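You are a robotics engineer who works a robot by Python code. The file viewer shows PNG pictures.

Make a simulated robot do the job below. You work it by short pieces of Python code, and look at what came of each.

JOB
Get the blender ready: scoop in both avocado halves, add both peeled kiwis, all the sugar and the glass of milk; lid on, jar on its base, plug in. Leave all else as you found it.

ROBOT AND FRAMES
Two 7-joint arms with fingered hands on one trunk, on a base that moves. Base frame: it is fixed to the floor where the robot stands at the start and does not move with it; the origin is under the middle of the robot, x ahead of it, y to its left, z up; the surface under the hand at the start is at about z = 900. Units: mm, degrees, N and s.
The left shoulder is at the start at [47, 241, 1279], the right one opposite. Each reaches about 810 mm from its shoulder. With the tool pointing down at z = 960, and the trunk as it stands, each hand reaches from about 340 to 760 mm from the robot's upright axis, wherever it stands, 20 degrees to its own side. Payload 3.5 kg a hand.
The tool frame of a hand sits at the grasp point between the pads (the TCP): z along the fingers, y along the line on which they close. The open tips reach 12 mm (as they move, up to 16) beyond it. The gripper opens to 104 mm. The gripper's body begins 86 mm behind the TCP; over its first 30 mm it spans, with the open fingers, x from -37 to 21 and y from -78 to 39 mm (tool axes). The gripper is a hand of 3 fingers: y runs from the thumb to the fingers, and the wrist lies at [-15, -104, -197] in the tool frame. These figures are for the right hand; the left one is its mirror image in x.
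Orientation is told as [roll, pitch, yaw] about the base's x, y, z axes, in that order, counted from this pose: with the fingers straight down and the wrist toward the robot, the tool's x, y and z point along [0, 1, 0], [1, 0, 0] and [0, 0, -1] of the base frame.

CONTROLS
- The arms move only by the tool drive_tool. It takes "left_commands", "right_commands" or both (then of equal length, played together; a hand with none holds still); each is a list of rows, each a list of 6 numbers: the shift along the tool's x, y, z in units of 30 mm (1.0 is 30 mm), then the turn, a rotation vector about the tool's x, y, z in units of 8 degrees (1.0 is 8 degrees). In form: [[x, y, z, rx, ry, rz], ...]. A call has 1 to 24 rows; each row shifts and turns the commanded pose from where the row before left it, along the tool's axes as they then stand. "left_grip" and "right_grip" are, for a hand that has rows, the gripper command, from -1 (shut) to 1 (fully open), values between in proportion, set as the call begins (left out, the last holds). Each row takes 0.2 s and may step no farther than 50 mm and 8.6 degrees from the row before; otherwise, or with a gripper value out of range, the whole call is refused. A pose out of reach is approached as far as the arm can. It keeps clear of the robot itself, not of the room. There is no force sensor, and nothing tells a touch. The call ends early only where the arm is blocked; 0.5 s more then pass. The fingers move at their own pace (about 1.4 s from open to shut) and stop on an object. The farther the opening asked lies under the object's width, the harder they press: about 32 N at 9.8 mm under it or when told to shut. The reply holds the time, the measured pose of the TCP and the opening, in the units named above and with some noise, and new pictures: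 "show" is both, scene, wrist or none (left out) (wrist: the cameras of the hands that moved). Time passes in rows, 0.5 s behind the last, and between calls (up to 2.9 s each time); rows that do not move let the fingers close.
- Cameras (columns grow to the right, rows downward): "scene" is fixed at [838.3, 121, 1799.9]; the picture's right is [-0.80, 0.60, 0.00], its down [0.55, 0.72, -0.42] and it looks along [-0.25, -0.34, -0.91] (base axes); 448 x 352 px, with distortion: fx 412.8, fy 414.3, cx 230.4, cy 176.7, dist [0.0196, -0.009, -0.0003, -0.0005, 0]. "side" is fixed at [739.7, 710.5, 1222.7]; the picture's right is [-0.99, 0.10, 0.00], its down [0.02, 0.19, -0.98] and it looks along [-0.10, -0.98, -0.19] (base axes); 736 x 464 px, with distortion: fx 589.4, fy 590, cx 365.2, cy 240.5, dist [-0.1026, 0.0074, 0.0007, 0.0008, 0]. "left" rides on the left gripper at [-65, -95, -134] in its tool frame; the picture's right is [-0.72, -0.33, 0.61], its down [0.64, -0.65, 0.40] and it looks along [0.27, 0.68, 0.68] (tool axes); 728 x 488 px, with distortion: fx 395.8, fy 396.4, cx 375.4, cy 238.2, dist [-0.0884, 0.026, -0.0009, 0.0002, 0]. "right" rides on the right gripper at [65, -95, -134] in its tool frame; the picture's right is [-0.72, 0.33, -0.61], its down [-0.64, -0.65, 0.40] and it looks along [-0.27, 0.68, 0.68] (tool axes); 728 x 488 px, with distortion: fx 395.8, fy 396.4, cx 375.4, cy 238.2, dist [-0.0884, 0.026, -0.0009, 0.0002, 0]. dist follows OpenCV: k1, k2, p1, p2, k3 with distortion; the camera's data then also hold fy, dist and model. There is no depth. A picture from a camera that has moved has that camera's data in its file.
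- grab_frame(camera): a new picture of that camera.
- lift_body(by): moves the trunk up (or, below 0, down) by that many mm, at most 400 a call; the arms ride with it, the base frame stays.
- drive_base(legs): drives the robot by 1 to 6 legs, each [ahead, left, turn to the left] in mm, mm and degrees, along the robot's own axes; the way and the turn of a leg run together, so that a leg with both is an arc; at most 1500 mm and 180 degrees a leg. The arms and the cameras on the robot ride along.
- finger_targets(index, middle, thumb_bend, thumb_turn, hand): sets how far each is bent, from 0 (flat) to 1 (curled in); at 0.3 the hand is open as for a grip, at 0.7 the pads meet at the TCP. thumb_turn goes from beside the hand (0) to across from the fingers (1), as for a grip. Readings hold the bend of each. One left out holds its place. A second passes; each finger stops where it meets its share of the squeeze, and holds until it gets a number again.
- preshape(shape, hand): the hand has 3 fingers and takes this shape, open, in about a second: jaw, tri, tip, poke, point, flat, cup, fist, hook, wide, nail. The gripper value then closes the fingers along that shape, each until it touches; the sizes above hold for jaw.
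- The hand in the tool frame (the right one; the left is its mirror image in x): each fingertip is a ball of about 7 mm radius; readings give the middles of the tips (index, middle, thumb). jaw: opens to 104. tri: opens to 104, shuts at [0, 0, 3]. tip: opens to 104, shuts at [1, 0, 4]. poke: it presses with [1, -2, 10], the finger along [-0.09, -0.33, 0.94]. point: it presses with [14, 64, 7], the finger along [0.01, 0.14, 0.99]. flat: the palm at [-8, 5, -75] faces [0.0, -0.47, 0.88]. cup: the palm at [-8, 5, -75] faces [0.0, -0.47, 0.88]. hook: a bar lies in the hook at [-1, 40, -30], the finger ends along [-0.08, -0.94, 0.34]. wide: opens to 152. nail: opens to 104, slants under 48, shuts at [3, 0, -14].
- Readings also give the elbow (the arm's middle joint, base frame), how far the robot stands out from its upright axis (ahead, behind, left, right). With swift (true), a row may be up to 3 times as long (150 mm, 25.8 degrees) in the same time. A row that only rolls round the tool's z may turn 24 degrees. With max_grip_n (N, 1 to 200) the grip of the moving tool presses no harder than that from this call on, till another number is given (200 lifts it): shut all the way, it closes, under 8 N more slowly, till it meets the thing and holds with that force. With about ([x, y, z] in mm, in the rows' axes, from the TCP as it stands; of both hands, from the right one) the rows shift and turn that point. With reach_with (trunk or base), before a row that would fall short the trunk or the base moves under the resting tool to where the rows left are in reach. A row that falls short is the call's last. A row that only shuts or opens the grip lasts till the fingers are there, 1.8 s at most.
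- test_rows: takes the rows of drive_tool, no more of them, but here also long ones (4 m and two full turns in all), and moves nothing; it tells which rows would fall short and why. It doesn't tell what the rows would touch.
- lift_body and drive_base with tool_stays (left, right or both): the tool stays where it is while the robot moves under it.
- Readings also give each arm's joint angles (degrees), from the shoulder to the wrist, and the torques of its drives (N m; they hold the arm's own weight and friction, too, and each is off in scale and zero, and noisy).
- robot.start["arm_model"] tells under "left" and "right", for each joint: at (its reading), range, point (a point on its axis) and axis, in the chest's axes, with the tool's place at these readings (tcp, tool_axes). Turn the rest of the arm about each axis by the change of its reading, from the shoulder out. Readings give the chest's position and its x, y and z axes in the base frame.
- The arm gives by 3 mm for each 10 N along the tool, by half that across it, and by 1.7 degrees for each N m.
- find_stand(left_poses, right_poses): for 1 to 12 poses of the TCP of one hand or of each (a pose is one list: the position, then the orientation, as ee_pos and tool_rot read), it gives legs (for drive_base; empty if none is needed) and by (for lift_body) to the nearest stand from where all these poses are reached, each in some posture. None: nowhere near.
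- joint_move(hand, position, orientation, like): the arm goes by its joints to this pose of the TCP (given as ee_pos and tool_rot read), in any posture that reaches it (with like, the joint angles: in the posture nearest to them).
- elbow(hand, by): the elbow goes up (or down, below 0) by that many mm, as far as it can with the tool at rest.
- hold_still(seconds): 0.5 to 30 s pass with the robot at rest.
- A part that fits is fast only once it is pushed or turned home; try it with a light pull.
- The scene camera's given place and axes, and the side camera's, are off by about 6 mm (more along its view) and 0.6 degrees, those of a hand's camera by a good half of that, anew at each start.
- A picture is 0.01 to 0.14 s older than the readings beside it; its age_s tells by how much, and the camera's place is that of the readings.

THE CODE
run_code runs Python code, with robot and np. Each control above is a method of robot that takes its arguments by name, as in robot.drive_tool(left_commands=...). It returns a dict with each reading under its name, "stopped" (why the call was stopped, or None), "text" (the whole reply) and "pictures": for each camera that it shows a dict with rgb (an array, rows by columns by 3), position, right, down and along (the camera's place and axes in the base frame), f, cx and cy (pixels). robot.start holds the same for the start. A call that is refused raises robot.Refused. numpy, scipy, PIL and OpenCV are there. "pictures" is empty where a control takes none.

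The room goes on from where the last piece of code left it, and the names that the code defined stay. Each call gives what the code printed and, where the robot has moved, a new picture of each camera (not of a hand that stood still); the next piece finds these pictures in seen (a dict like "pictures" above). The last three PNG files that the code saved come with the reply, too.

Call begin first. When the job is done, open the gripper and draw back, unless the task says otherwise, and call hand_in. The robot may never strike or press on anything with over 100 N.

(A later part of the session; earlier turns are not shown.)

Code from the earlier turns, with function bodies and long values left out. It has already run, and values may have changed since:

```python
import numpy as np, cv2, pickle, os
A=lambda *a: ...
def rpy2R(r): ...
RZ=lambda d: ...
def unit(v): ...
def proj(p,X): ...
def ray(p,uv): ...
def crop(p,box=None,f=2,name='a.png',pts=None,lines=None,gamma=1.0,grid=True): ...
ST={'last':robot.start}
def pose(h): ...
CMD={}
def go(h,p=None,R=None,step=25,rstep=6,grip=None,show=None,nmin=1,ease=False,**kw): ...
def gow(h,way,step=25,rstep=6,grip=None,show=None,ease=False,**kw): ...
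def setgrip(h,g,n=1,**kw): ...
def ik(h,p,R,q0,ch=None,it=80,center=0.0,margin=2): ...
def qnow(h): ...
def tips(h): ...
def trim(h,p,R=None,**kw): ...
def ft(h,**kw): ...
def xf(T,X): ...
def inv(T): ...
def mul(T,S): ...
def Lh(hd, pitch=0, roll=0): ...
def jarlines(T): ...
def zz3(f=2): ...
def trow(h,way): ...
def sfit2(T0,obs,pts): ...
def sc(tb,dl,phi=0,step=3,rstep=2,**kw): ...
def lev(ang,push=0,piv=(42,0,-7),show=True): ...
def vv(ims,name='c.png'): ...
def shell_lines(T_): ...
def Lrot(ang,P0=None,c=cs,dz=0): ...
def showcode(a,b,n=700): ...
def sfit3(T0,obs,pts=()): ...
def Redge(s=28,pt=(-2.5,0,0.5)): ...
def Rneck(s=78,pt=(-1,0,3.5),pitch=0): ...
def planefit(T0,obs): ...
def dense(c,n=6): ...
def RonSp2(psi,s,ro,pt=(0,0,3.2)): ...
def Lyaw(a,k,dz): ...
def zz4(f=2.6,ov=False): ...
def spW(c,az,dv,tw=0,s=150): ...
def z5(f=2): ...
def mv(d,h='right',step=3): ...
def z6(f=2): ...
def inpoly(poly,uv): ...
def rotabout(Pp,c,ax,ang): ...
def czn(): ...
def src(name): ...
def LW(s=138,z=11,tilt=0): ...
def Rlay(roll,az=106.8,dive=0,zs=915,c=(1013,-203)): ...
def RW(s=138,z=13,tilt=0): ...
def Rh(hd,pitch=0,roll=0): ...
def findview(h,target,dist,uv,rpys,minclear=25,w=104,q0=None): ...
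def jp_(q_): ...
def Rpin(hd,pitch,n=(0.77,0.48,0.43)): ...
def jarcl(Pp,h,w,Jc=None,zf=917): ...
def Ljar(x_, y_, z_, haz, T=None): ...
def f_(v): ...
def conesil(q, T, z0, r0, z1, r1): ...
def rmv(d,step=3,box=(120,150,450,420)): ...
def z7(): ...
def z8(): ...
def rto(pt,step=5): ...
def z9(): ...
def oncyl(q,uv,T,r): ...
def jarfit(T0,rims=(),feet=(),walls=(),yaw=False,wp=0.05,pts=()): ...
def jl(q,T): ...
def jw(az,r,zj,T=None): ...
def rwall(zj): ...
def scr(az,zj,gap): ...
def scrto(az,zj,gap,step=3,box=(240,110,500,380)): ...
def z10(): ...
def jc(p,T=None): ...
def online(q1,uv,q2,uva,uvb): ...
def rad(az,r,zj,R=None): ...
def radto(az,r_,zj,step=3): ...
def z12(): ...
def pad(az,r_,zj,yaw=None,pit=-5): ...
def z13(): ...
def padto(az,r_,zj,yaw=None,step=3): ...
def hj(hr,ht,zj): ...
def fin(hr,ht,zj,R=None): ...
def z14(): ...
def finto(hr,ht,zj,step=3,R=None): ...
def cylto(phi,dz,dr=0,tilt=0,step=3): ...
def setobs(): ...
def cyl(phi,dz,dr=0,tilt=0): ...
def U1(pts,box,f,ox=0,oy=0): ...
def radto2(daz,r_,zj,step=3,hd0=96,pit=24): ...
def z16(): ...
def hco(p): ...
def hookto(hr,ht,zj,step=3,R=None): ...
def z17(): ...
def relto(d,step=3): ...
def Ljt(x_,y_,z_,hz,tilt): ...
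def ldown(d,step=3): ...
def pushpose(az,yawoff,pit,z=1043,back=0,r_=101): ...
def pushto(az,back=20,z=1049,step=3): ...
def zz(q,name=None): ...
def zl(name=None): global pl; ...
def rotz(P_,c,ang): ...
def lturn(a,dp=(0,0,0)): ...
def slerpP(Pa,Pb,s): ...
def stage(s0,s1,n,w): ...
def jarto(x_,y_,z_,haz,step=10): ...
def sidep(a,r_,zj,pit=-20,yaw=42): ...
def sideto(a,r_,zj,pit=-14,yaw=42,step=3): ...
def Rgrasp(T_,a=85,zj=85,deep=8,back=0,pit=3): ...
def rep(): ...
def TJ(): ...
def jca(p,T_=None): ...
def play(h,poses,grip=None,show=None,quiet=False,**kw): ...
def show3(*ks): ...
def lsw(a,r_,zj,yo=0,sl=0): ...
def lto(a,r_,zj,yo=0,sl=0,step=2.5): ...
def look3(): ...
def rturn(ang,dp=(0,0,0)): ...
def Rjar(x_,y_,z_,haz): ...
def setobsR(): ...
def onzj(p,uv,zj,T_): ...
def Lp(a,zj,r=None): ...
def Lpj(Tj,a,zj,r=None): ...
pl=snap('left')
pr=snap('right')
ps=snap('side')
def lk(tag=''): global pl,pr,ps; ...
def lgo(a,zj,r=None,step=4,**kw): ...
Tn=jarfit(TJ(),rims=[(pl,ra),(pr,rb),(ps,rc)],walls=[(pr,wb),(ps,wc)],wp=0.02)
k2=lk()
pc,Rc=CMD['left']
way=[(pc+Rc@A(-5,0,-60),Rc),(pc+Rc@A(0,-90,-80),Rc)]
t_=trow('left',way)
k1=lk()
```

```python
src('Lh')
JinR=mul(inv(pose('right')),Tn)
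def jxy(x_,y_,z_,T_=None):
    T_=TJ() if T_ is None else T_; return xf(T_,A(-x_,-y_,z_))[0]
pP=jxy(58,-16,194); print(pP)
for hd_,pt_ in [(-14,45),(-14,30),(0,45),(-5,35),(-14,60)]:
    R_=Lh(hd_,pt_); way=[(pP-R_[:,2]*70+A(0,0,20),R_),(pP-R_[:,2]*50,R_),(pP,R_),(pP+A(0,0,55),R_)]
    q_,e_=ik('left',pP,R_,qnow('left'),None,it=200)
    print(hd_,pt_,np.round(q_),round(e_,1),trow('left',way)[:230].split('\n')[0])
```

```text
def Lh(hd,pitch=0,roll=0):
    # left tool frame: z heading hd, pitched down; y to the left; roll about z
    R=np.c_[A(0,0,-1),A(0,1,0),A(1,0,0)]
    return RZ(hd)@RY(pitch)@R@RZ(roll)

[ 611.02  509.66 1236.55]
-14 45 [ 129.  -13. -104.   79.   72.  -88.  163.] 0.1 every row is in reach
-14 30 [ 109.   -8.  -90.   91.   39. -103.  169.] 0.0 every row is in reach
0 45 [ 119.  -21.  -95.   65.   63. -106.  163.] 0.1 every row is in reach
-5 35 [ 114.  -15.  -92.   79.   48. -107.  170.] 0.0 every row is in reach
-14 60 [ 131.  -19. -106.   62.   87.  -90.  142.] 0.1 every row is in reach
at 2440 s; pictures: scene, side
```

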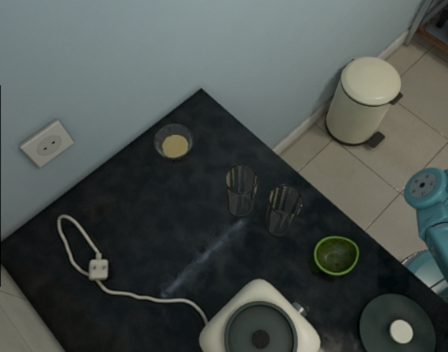

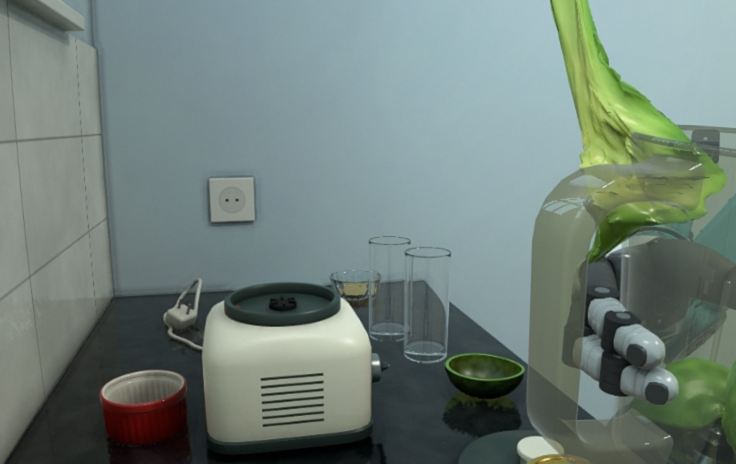

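```python
print([j['range'] for j in robot.start['arm_model']['left']['joints']] if 'joints' in robot.start['arm_model']['left'] else robot.start['arm_model']['left'])
for hd_,pt_ in [(-14,45),(-14,60),(0,50),(-5,70)]:
    R_=Lh(hd_,pt_,180); way=[(pP-R_[:,2]*70+A(0,0,20),R_),(pP-R_[:,2]*50,R_),(pP,R_),(pP+A(0,0,55),R_)]
    q_,e_=ik('left',pP,R_,A(110,10,-80,80,90,-60,-40),None,it=200)
    print(hd_,pt_,np.round(q_),round(e_,1),trow('left',way)[:230].split('\n')[0])
```

```text
{'at': [54.91, 24.02, -40.18, 123.13, 30.03, -114.97, 52.15], 'range': [[-66.0, 170.0], [-23.0, 147.0], [-147.0, 147.0], [2.0, 144.0], [-164.0, 164.0], [-115.0, 115.0], [-172.0, 172.0]], 'point': [[20.0, 173.5, 0.0], [20.0, 240.5, 0.0], [87.6, 277.3, -47.5], [264.2, 346.3, -144.8], [304.9, 283.1, -89.0], [331.2, 147.6, 40.5], [367.5, 147.6, -0.8]], 'axis': [[0.0, -1.0, 0.0], [0.5749, 0.0, 0.8182], [-0.7474, -0.407, 0.5251], [-0.1165, -0.6979, -0.7067], [-0.1393, 0.716, -0.6841], [-0.593, -0.6136, -0.5214], [-0.6601, -0.0004, 0.7512]], 'slides': [False, False, False, False, False, False, False], 'tcp': [450.2, 132.6, -148.3], 'tool_axes': [[-0.0003, 1.0, 0.0003], [0.9972, 0.0003, 0.0751], [0.0751, 0.0003, -0.9972]]}
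-14 45 [100.   9. -71.  75. 104. -57. -75.] 0.0 every row is in reach
-14 60 [105.  -1. -70.  54. 112. -73. -78.] 0.0 every row is in reach
0 50 [105.   9. -76.  78.  94. -55. -52.] 0.1 every row is in reach
-5 70 [108.  -7. -72.  42. 113. -78. -69.] 0.1 every row is in reach
at 2440 s; pictures: scene, side
```

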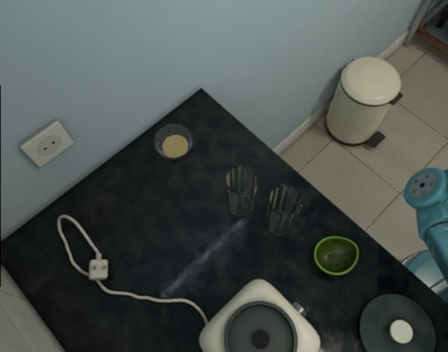

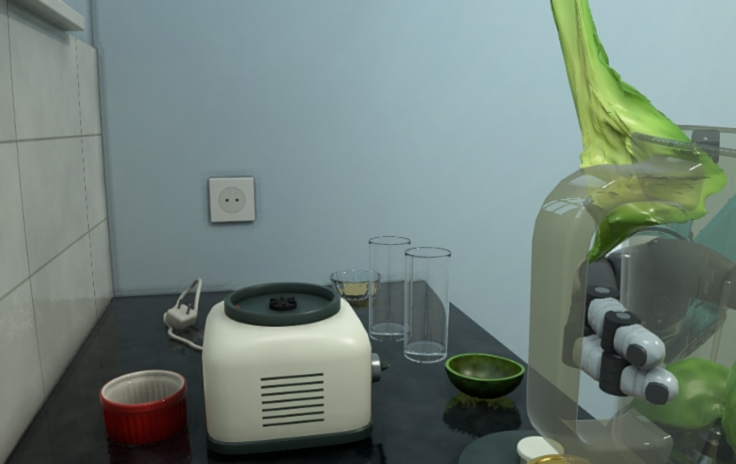

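```python
RP=Lh(-14,50,180)
way=[(A(485,510,1335),rpy2R(A(0,0,-104))),(A(520,525,1320),RP),(pP-RP[:,2]*55,RP)]
t_=trow('left',way); print(t_[:200]); assert 'every row' in t_
gow('left',way,step=15,rstep=7,grip=50/52-1)
trim('left',pP-RP[:,2]*55,RP)
k1=lk()
crop(ps,(436,0,736,300),3.2,'a.png',gamma=0.8,pts=[pP])
crop(pr,(130,0,450,260),3.4,'b.png',pts=[pP])
crop(pl,None,1.8,'c.png',gamma=0.75,pts=[pP],lines=jarlines(TJ()))
print(np.round(qnow('left')))
```

```text
every row is in reach
left fingertips at the last pose, as now bent (base frame): [[570.0, 502.0, 1270.0], [583.0, 499.0, 1281.0], [583.0, 537.0, 1275.0]]
left at [ 575.   517.8 1278.9] [  40.     0.  -104.1] w 48.2 err [-1.72 -0.42  0.22] [ 0.   0.  -0.1]
left at [ 576.6  518.9 1277.7] [  39.9    0.1 -103.6] w 48.2 err [-1.84  0.27 -0.76] [0.12 0.07 0.3 ]
 L [14.35, 1.08, 5.82, -0.62, 0.13, 0.77, 0.05] R [9.86, 3.37, 3.73, 6.31, 0.33, 2.19, 0.09] Ldev [-1.8 -0.5  0.4] Rdev [-1.9  1.2  0.1] tips ['a -66 r 31 zj 228', 'a -58 r 43 zj 238', 'a 29 r 53 zj 238'] w 48.2
[110.  12. -75.  76. 115. -60. -71.]
at 2446 s; pictures: scene, right, left, side, a.png, b.png, c.png
```

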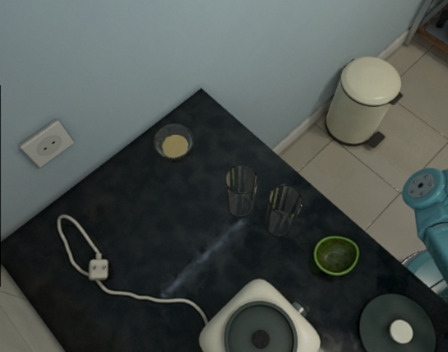

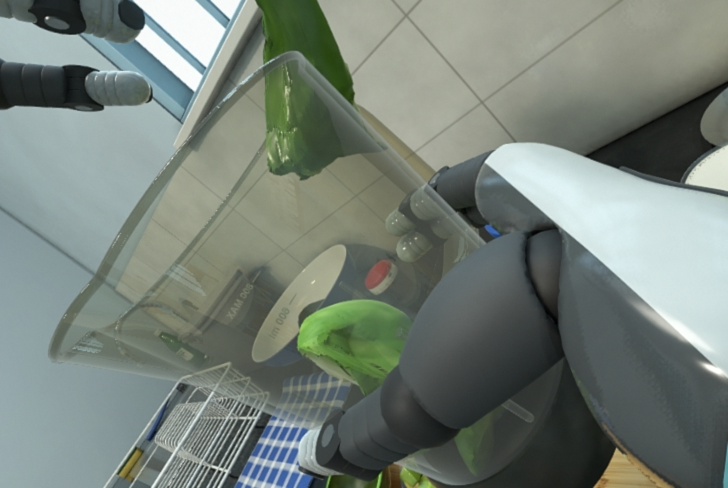

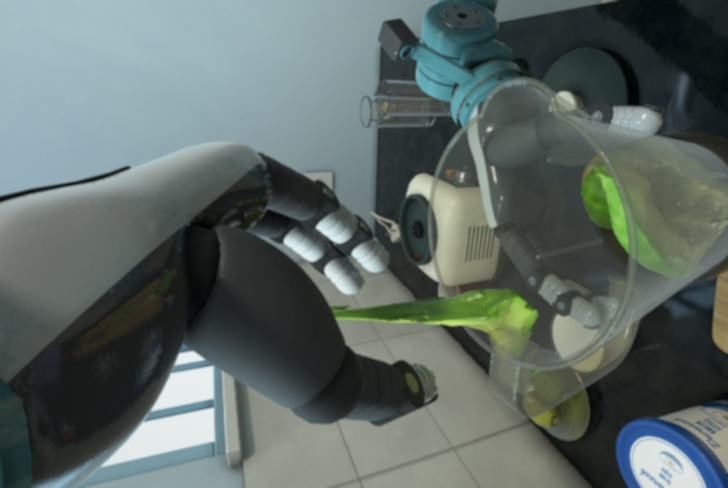

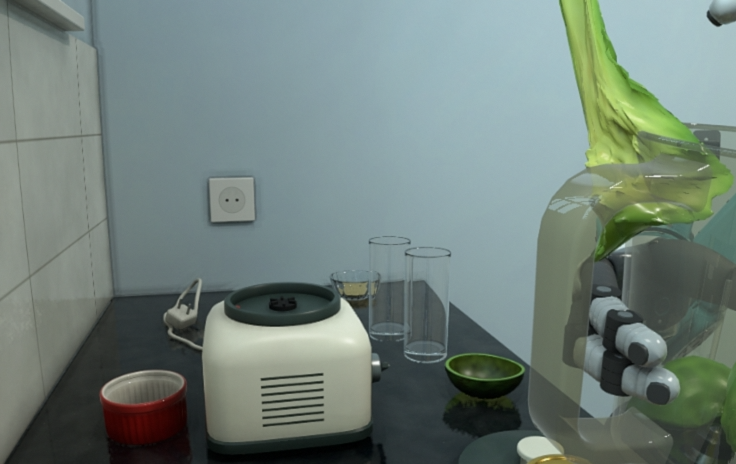

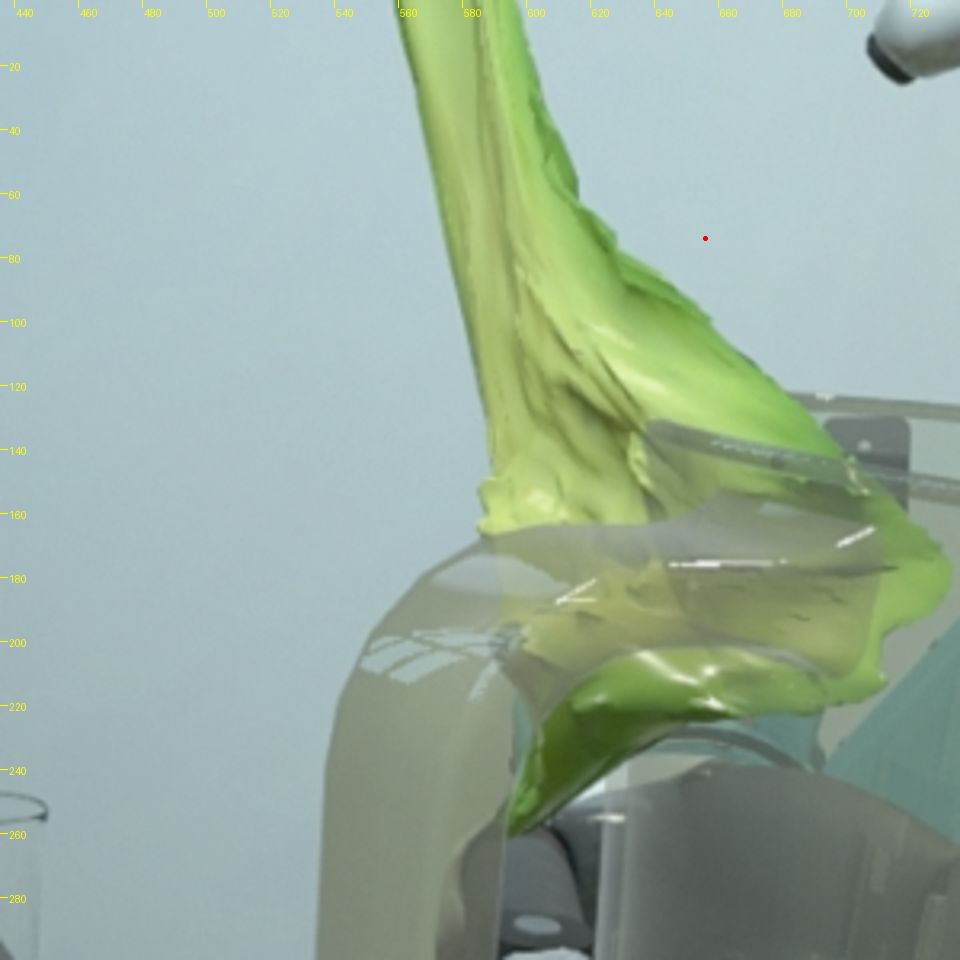

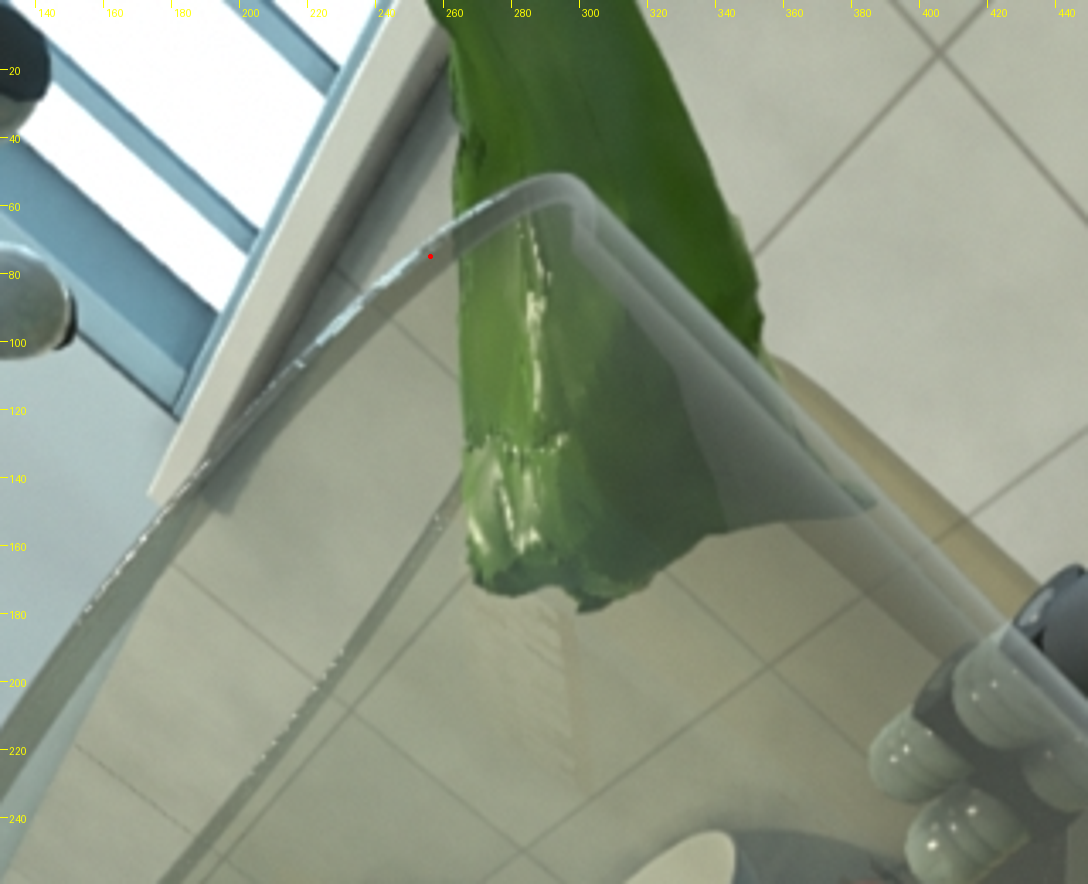

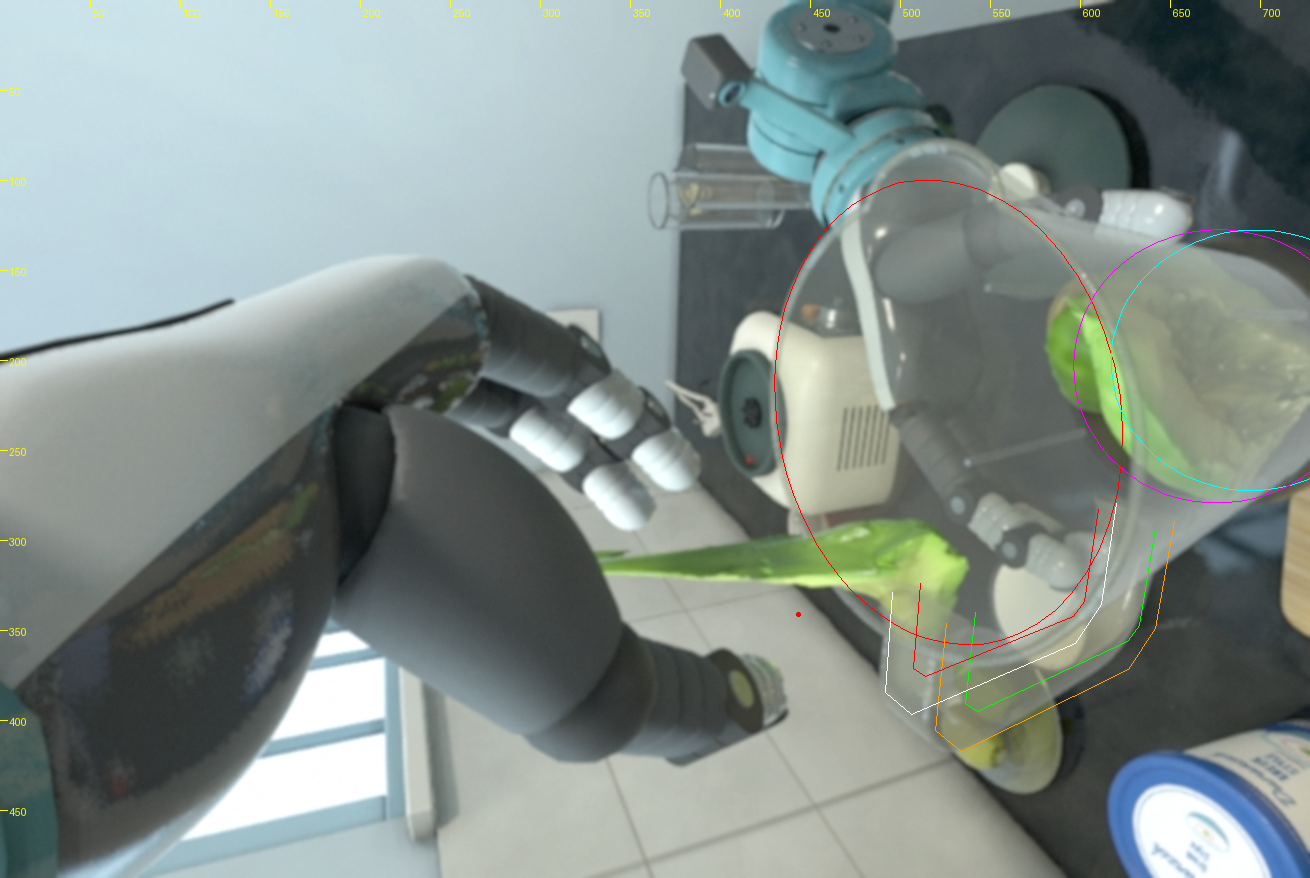

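```python
def rd(p,uv):
    d=ray(p,uv); d=d[1] if isinstance(d,tuple) else d
    return A(p['position']),unit(np.ravel(d))
o1,d1=rd(pl,A(650,565)/1.8); _,d2=rd(pl,A(860,553)/1.8)
nS=unit(np.cross(d1,d2)); print('normal',nS)
def onpl(p,uv,o=o1,n=nS):
    c,d=rd(p,uv); return c+d*((o-c)@n)/(d@n)
bs_=(436,0,736,300); br_=(130,0,450,260)
for nm,uv in [('outer edge rim',(490,430)),('inner edge rim',(800,420)),('shoulder',(700,310)),('neck in',(580,190)),('neck out',(440,200)),('mid',(600,370)),('rim crossing',(648,425)),('top',(460,5))]:
    q_=onpl(ps,U1([uv],bs_,3.2)[0]); print(nm,q_.round(0),jca(q_),proj(pr,q_).round(0))
ra=U1([(778,400),(790,290),(830,215),(1130,400),(1140,480),(1120,570),(1070,645),(985,666),(900,635),(830,565),(790,480),(1080,265)],(0,0,728,488),1.8)
rb=U1([(560,172),(480,203),(380,290),(250,405),(100,590),(20,700),(440,515),(330,665),(200,855)],br_,3.4)
rc=U1([(650,422),(780,452),(900,478),(955,485),(790,395),(950,403)],bs_,3.2)
wb=U1([(590,185),(720,320),(900,520),(1050,690)],br_,3.4)
Tn=jarfit(TJ(),rims=[(pl,ra),(pr,rb),(ps,rc)],walls=[(pr,wb)],wp=0.02); print(Tn)
crop(pl,(380,60,728,460),2.6,'c.png',gamma=0.75,lines=jarlines(Tn))
```

```text
normal [0.77 0.62 0.12]
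outer edge rim [ 620.  476. 1214.] a -39 r 78 zj 169 [[342.  57.]]
inner edge rim [ 595.  507. 1216.] a -16 r 46 zj 174 [[274. 124.]]
shoulder [ 602.  495. 1229.] a -29 r 55 zj 186 [[270.  77.]]
neck in [ 612.  481. 1245.] a -40 r 70 zj 200 [[266.  14.]]
neck out [ 624.  465. 1245.] a -46 r 88 zj 198 [[300. -27.]]
mid [ 610.  486. 1222.] a -34 r 65 zj 178 [[303.  68.]]
rim crossing [ 607.  492. 1215.] a -30 r 60 zj 172 [[305.  93.]]
top [ 621.  464. 1271.] a -49 r 88 zj 225 [[242. -87.]]
[ 1.1  2.4  1.  -2.3  2.1] rms 4.66
(array([ 549.4 ,  489.06, 1042.89]), array([[-0.97,  0.26,  0.02],
       [-0.25, -0.96,  0.13],
       [ 0.05,  0.13,  0.99]]))
at 2446 s; pictures: c.png
```

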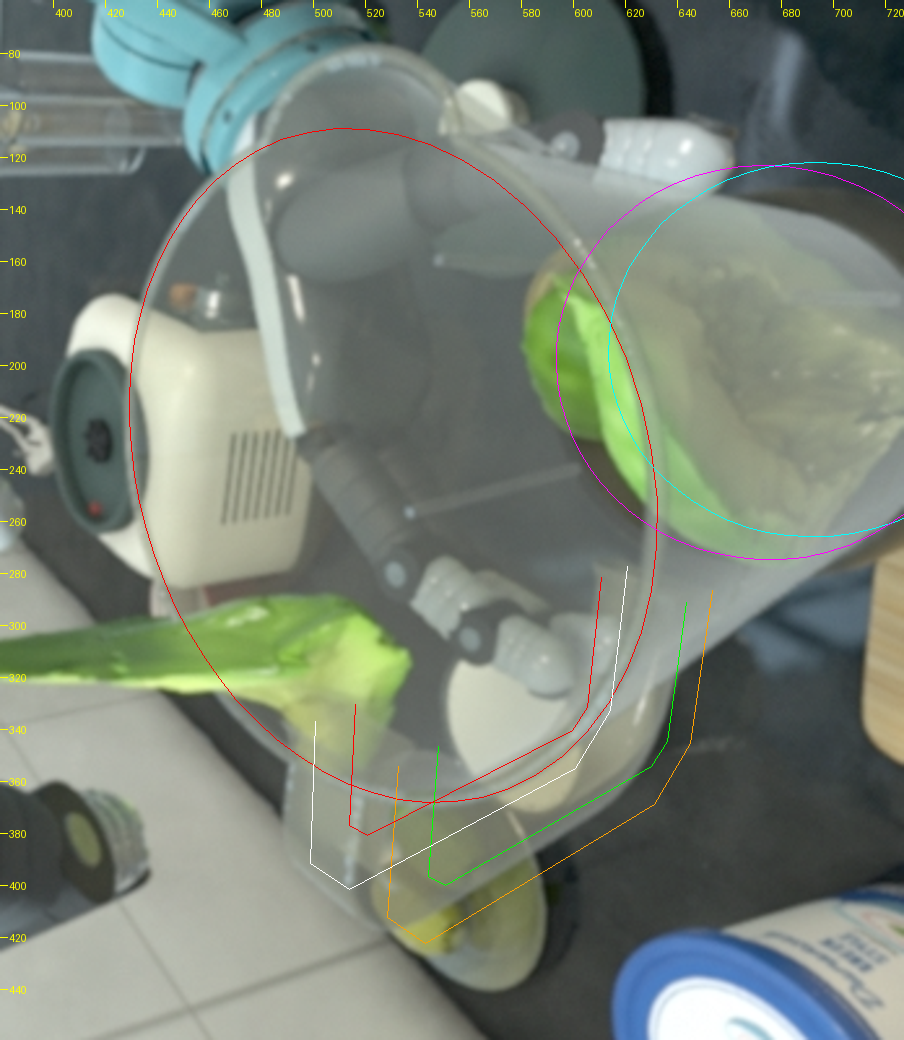

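```python
JinR=mul(inv(pose('right')),Tn)
pP=A(612,484,1234)
for hd_,pt_ in [(-48,50),(-48,40),(-40,45)]:
    R_=Lh(hd_,pt_,180); way=[(pP-R_[:,2]*55,R_),(pP,R_),(pP+A(0,0,60),R_)]
    q_,e_=ik('left',pP,R_,qnow('left'),None,it=200)
    t_=trow('left',way); print(hd_,pt_,np.round(q_),round(e_,1),t_[:230].split('\n')[0])
    if 'every row' in t_: break
assert 'every row' in t_
RP=R_
go('left',pP-RP[:,2]*55,RP,step=10,rstep=5); trim('left',pP-RP[:,2]*55,RP)
pc,Rc=CMD['left']
go('left',pc+RP[:,2]*35,None,step=6,quiet=True); k1=lk()
go('left',pc+RP[:,2]*53,None,step=4); k2=lk()
show3(k1,k2)
```

```text
-48 50 [ 106.  -15.  -68.   21.  127.  -94. -126.] 11.3 left hand would fall short: row 2, 3 (row 2: the arm is stretched; short by 36.0 mm and 0.0 degrees; no clear posture reaches the last pose from here; it does with the base 100.0 mm ahead and 0.0 to the left; it does with the tool
-48 40 [ 101.   -8.  -65.   34.  128.  -85. -129.] 0.0 left hand would fall short: row 3 (row 3: the arm is stretched; short by 6.0 mm and 0.0 degrees; the last pose is in reach with the trunk moved by 50.0 mm; with reach_with the robot looks for a place from which the rows are in rea
-40 45 [ 102.   -5.  -68.   43.  125.  -79. -116.] 0.0 every row is in reach
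left at [ 582.3  508.3 1271.6] [  45.3   -0.2 -129.9] w 48.2 err [ 0.09 -0.7  -1.29] [-0.35 -0.1   0.1 ]
left at [ 581.6  510.2 1273.7] [  44.7    0.2 -129.9] w 48.2 err [-0.52  0.5  -0.48] [ 0.  -0.   0.2]
 L [15.73, 0.66, 4.38, 1.17, 0.55, 0.5, 0.0] R [9.81, 3.4, 3.96, 6.46, 0.4, 2.19, 0.06] Ldev [-0.  -1.2  1.4] Rdev [0.2 1.5 0.8] tips ['a -76 r 53 zj 195', 'a -75 r 65 zj 206', 'a -15 r 69 zj 207'] w 48.2
left at [ 611.2  486.9 1235. ] [  44.7    0.2 -129.9] w 48.4 err [ 0.38  1.29 -1.71] [ 0.  -0.   0.2]
 L [15.8, 0.57, 4.46, 0.29, 0.45, 0.21, 0.06] R [10.04, 2.38, 4.75, 6.73, 0.35, 2.25, 0.06] Ldev [ 0.4  0.5 -0.6] Rdev [0.2 1.4 0.3] tips ['a -70 r 62 zj 180', 'a -70 r 74 zj 191', 'a -18 r 79 zj 193'] w 48.4
at 2451 s; pictures: scene, right, left, side, a.png, b.png, c.png
```

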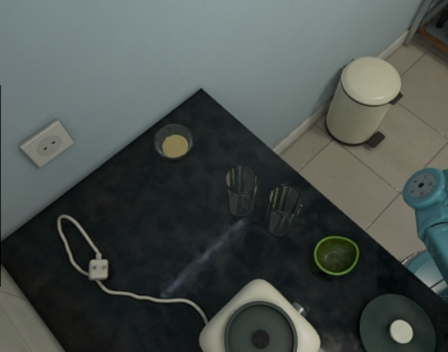

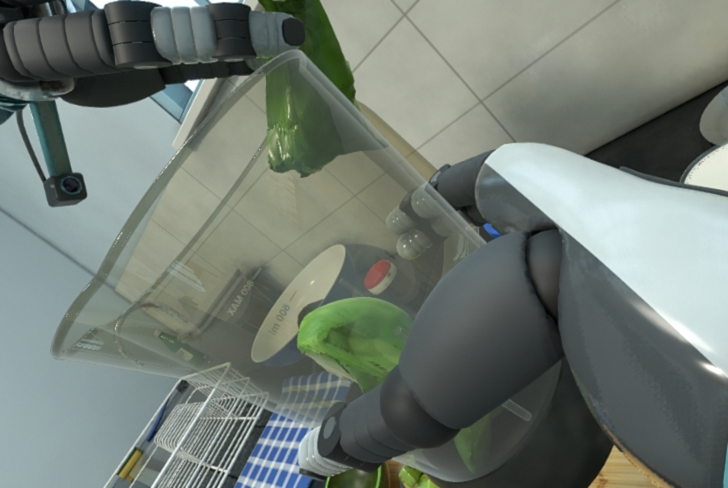

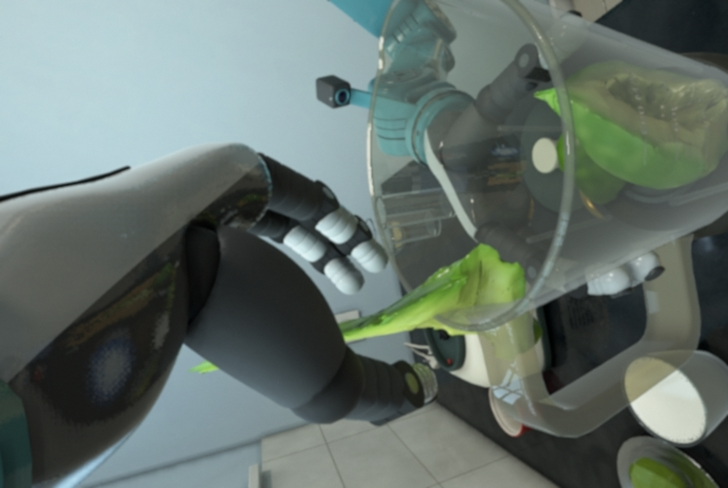

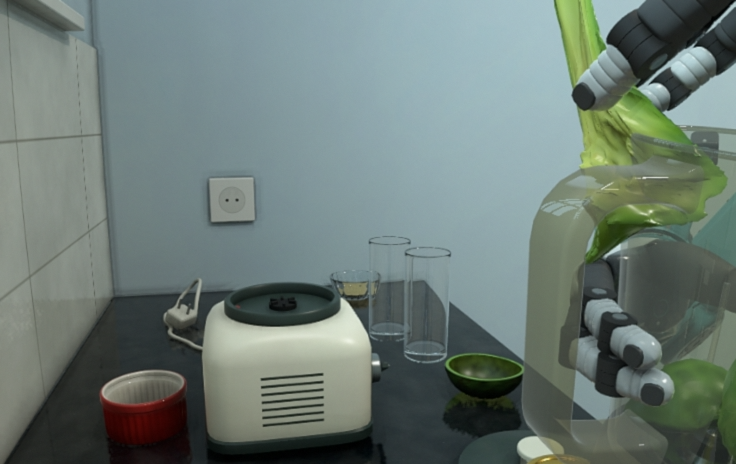

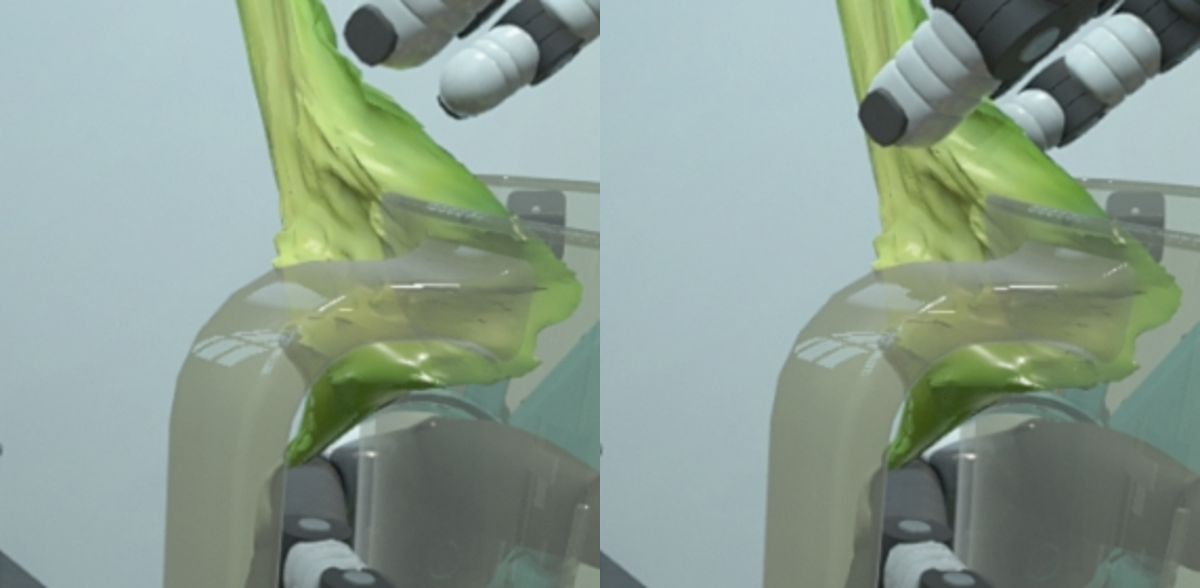

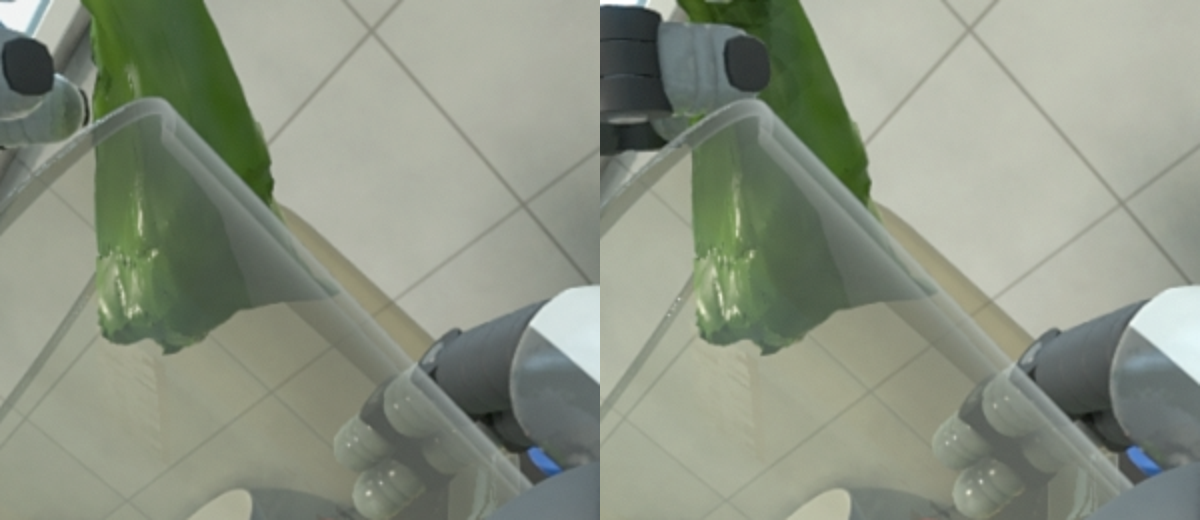

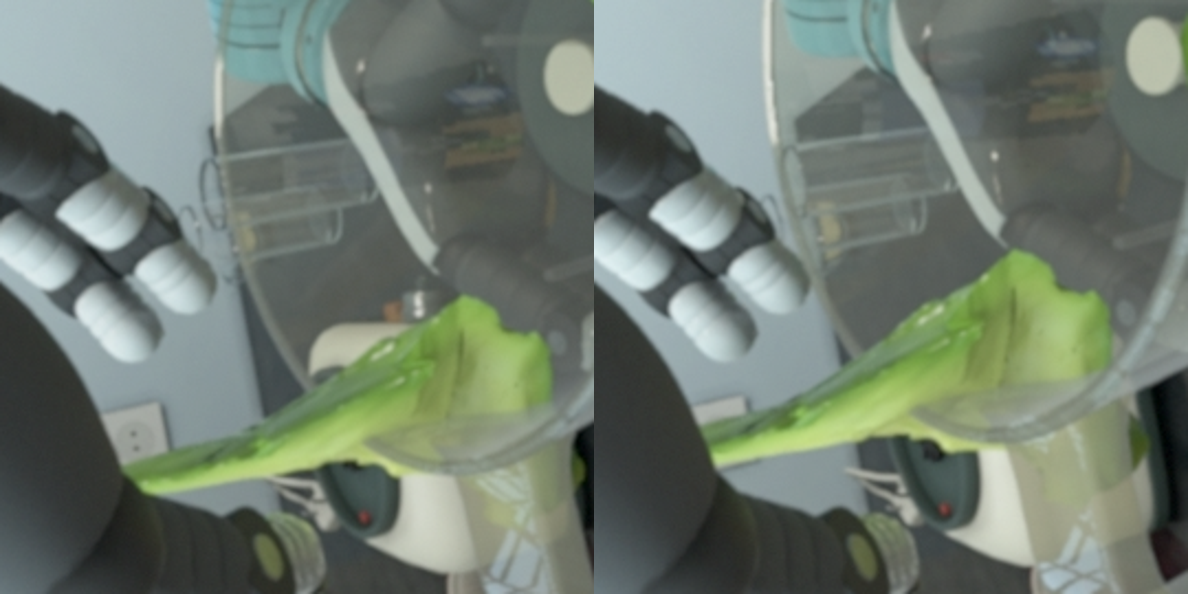

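```python
setgrip('left',22/52-1,2,max_grip_n=18); k1=lk()
setgrip('left',-1,4,max_grip_n=18); k2=lk()
print(ST['last']['left_fingertips'])
show3(k1,k2)
```

```text
left at [ 610.8  486.8 1235.3] [  44.7    0.3 -129.9] w 17.2 err [-0.02  1.19 -1.41] [ 0.08 -0.06  0.2 ]
 L [15.07, 1.05, 4.53, 0.74, 0.58, 0.47, -0.01] R [10.12, 2.7, 3.96, 6.75, 0.36, 2.18, 0.07] Ldev [ 0.   0.4 -0.3] Rdev [0.1 1.4 0.8] tips ['a -54 r 59 zj 183', 'a -55 r 73 zj 193', 'a -32 r 67 zj 191'] w 17.2
left at [ 610.2  487.4 1236.3] [  44.7    0.3 -129.9] w 6.4 err [-0.62  1.79 -0.41] [ 0.08 -0.06  0.2 ]
 L [14.65, 0.8, 3.83, 0.5, 0.56, 0.23, -0.01] R [10.38, 2.63, 4.27, 7.07, 0.37, 2.39, -0.02] Ldev [-0.6  1.   0.7] Rdev [0.1 1.5 0.7] tips ['a -45 r 58 zj 186', 'a -48 r 70 zj 198', 'a -42 r 61 zj 194'] w 6.4
[[-6.0, 4.8, 1.8], [11.0, 5.4, 1.2], [0.7, 0.0, -1.4]]
at 2454 s; pictures: scene, left, side, a.png, b.png, c.png
```

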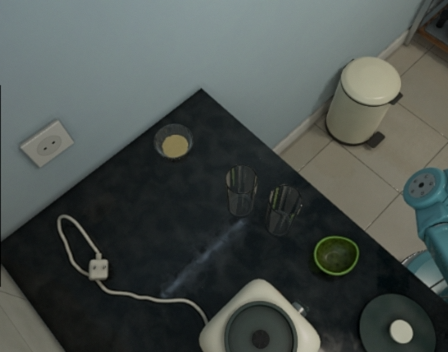

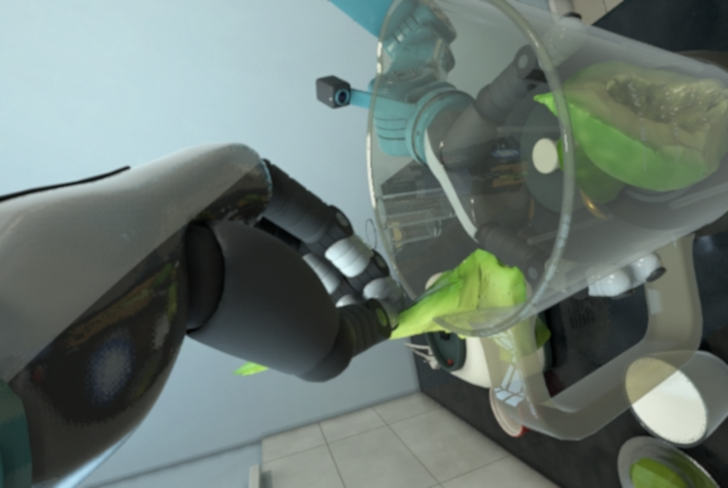

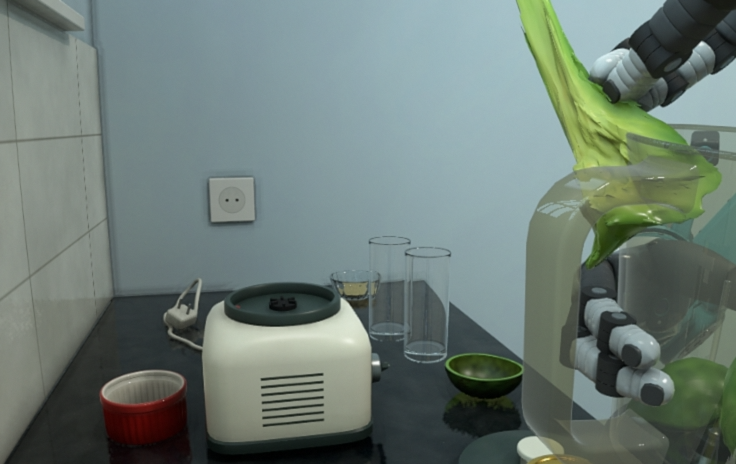

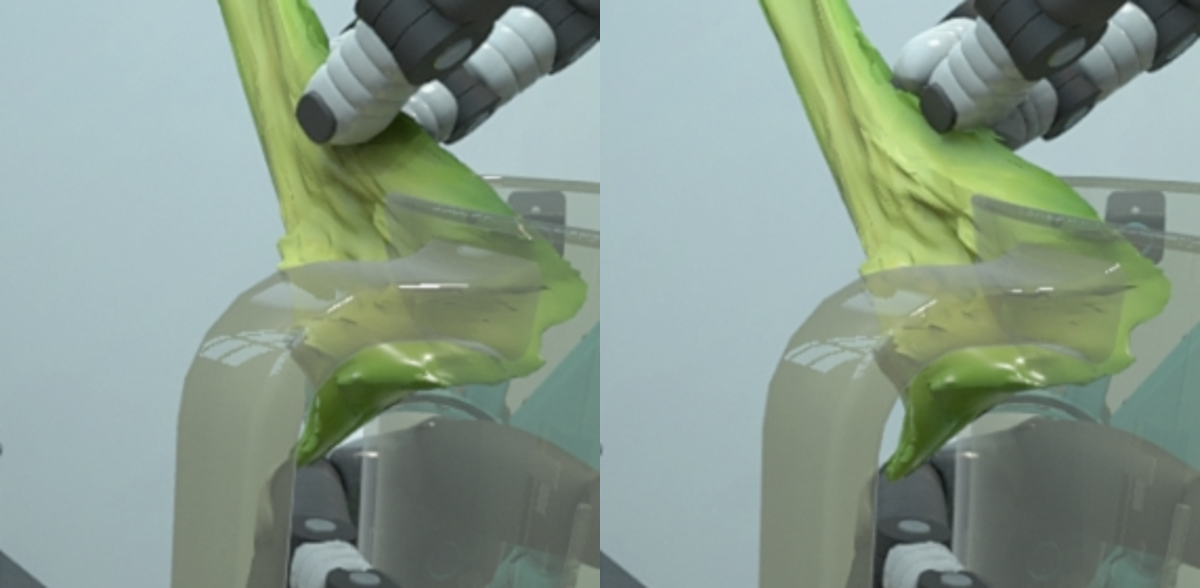

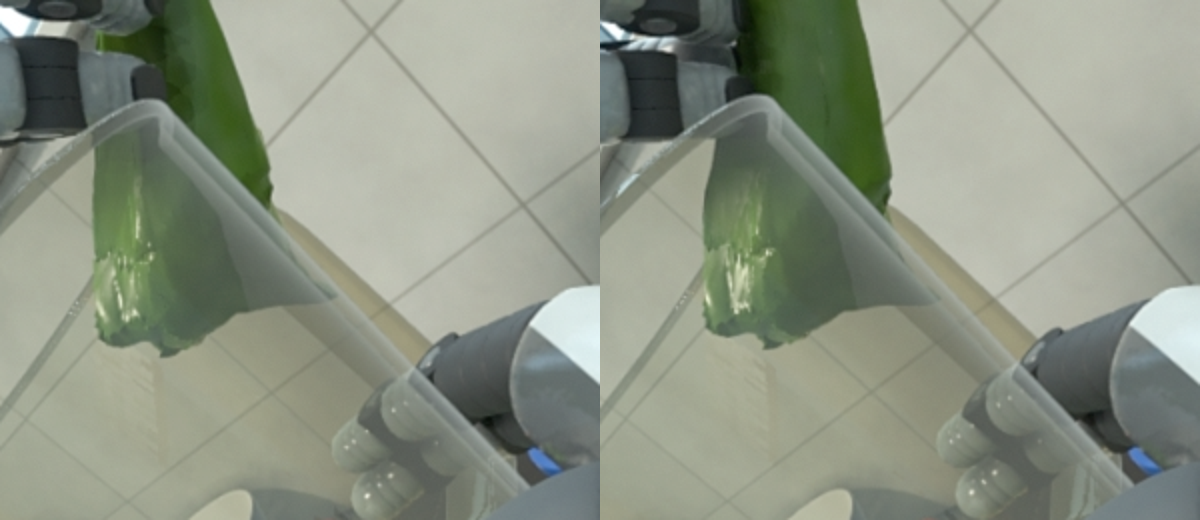

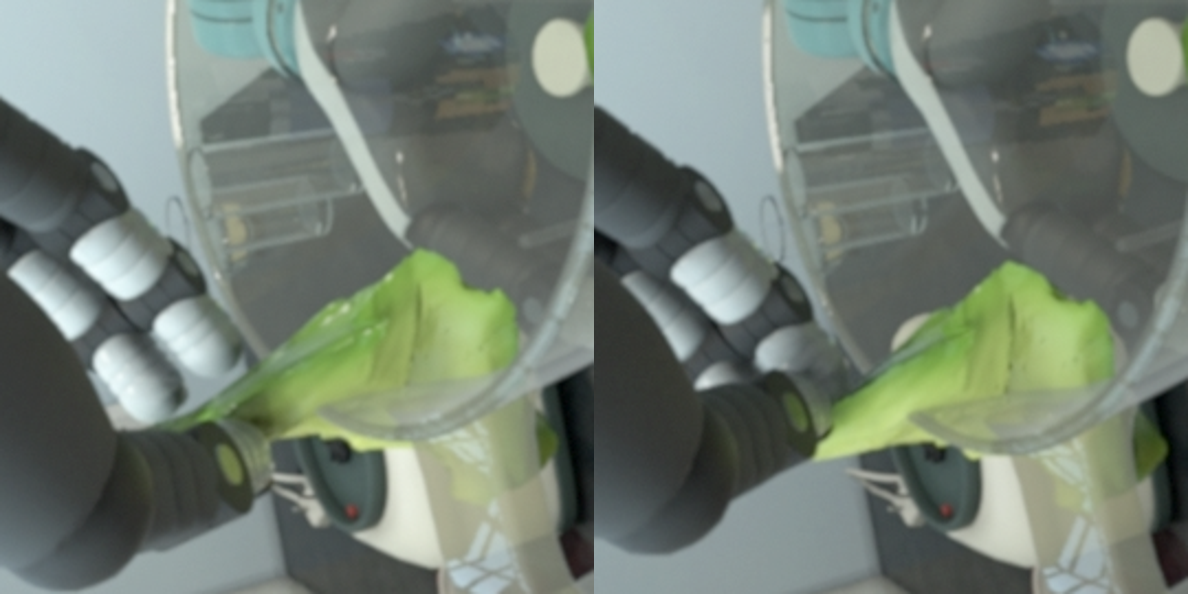

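```python
setgrip('left',50/52-1,2,max_grip_n=25)
pc,Rc=CMD['left']
go('left',pc-RP[:,2]*60,None,step=8,quiet=True)
TJ0=TJ()
def Lj(x_,y_,z_,yw,T_=None):
    T_=TJ0 if T_ is None else T_
    return jxy(x_,y_,z_,T_), T_[1]@RZ(180)@rpy2R(A(0,0,yw))
def jxyz(p,T_=None):
    T_=TJ0 if T_ is None else T_; return (xf(inv(T_),p)[0]*A(-1,-1,1)).round(0)
way=[Lj(20,15,250,-60),Lj(45,5,235,-50),Lj(56,-8,205,-50)]
t_=trow('left',way+[Lj(56,-8,125,-50)]); print(t_[:200]); assert 'every row' in t_
gow('left',way[:1],step=12,rstep=6,grip=62/52-1)
ft('left',middle=0.0); print(ST['last']['left_fingertips'],{k:v for k,v in ST['last'].items() if 'left' in k and ('bend' in k or 'finger' in k)})
gow('left',way[1:],step=8,rstep=4); trim('left',*way[-1])
k1=lk(); print([jxyz(t) for t in tips('left')])
crop(ps,(436,0,736,300),3.2,'a.png',gamma=0.8)
crop(pr,(130,0,450,260),3.4,'b.png',lines=jarlines(TJ0))
crop(pl,(150,50,700,488),2.2,'c.png',gamma=0.75,lines=jarlines(TJ0))
```

```text
left at [ 610.4  487.5 1236. ] [  44.7    0.2 -129.9] w 50.9 err [-0.42  1.89 -0.71] [ 0.  -0.   0.2]
every row is in reach
left fingertips at the last pose, as now bent (base frame): [[632.0, 491.0, 1164.0], [642.0, 504.0, 1162.0], [582.0, 532.0, 1160.0]]
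left at [ 570.   544.4 1288.7] [ -5.8  -4.8 -44.6] w 60.0 err [-0.87  1.76  0.24] [ 0.26 -0.25  0.23]
[[-5.7, 37.9, 4.4], [10.6, 89.8, -9.4], [0.9, -39.5, 2.7]] {'left_bend': [0.46, 0.12, 0.48, 0.99], 'left_fingertips': [[-5.7, 37.9, 4.4], [10.6, 89.8, -9.4], [0.9, -39.5, 2.7]]}
left at [ 611.6  524.9 1244.9] [ -6.7  -3.4 -34.7] w 62.6 err [ 0.75  1.2  -0.05] [0.32 0.1  0.15]
left at [ 610.3  523.  1243.7] [ -6.7  -4.  -34.5] w 62.6 err [ 0.21  0.51 -1.31] [ 0.29 -0.28  0.51]
 L [14.82, 2.83, 4.86, -2.99, 0.16, 0.65, -0.03] R [10.05, 2.45, 4.23, 6.26, 0.36, 2.15, 0.13] Ldev [ 0.3 -0.3 -0.2] Rdev [0.  1.5 0.8] tips ['a -28 r 86 zj 200', 'a -32 r 156 zj 223', 'a 36 r 38 zj 201'] w 62.6
[array([ 76., -41., 199.]), array([132., -83., 223.]), array([ 31.,  22., 201.])]
at 2465 s; pictures: scene, left, side, a.png, b.png, c.png
```

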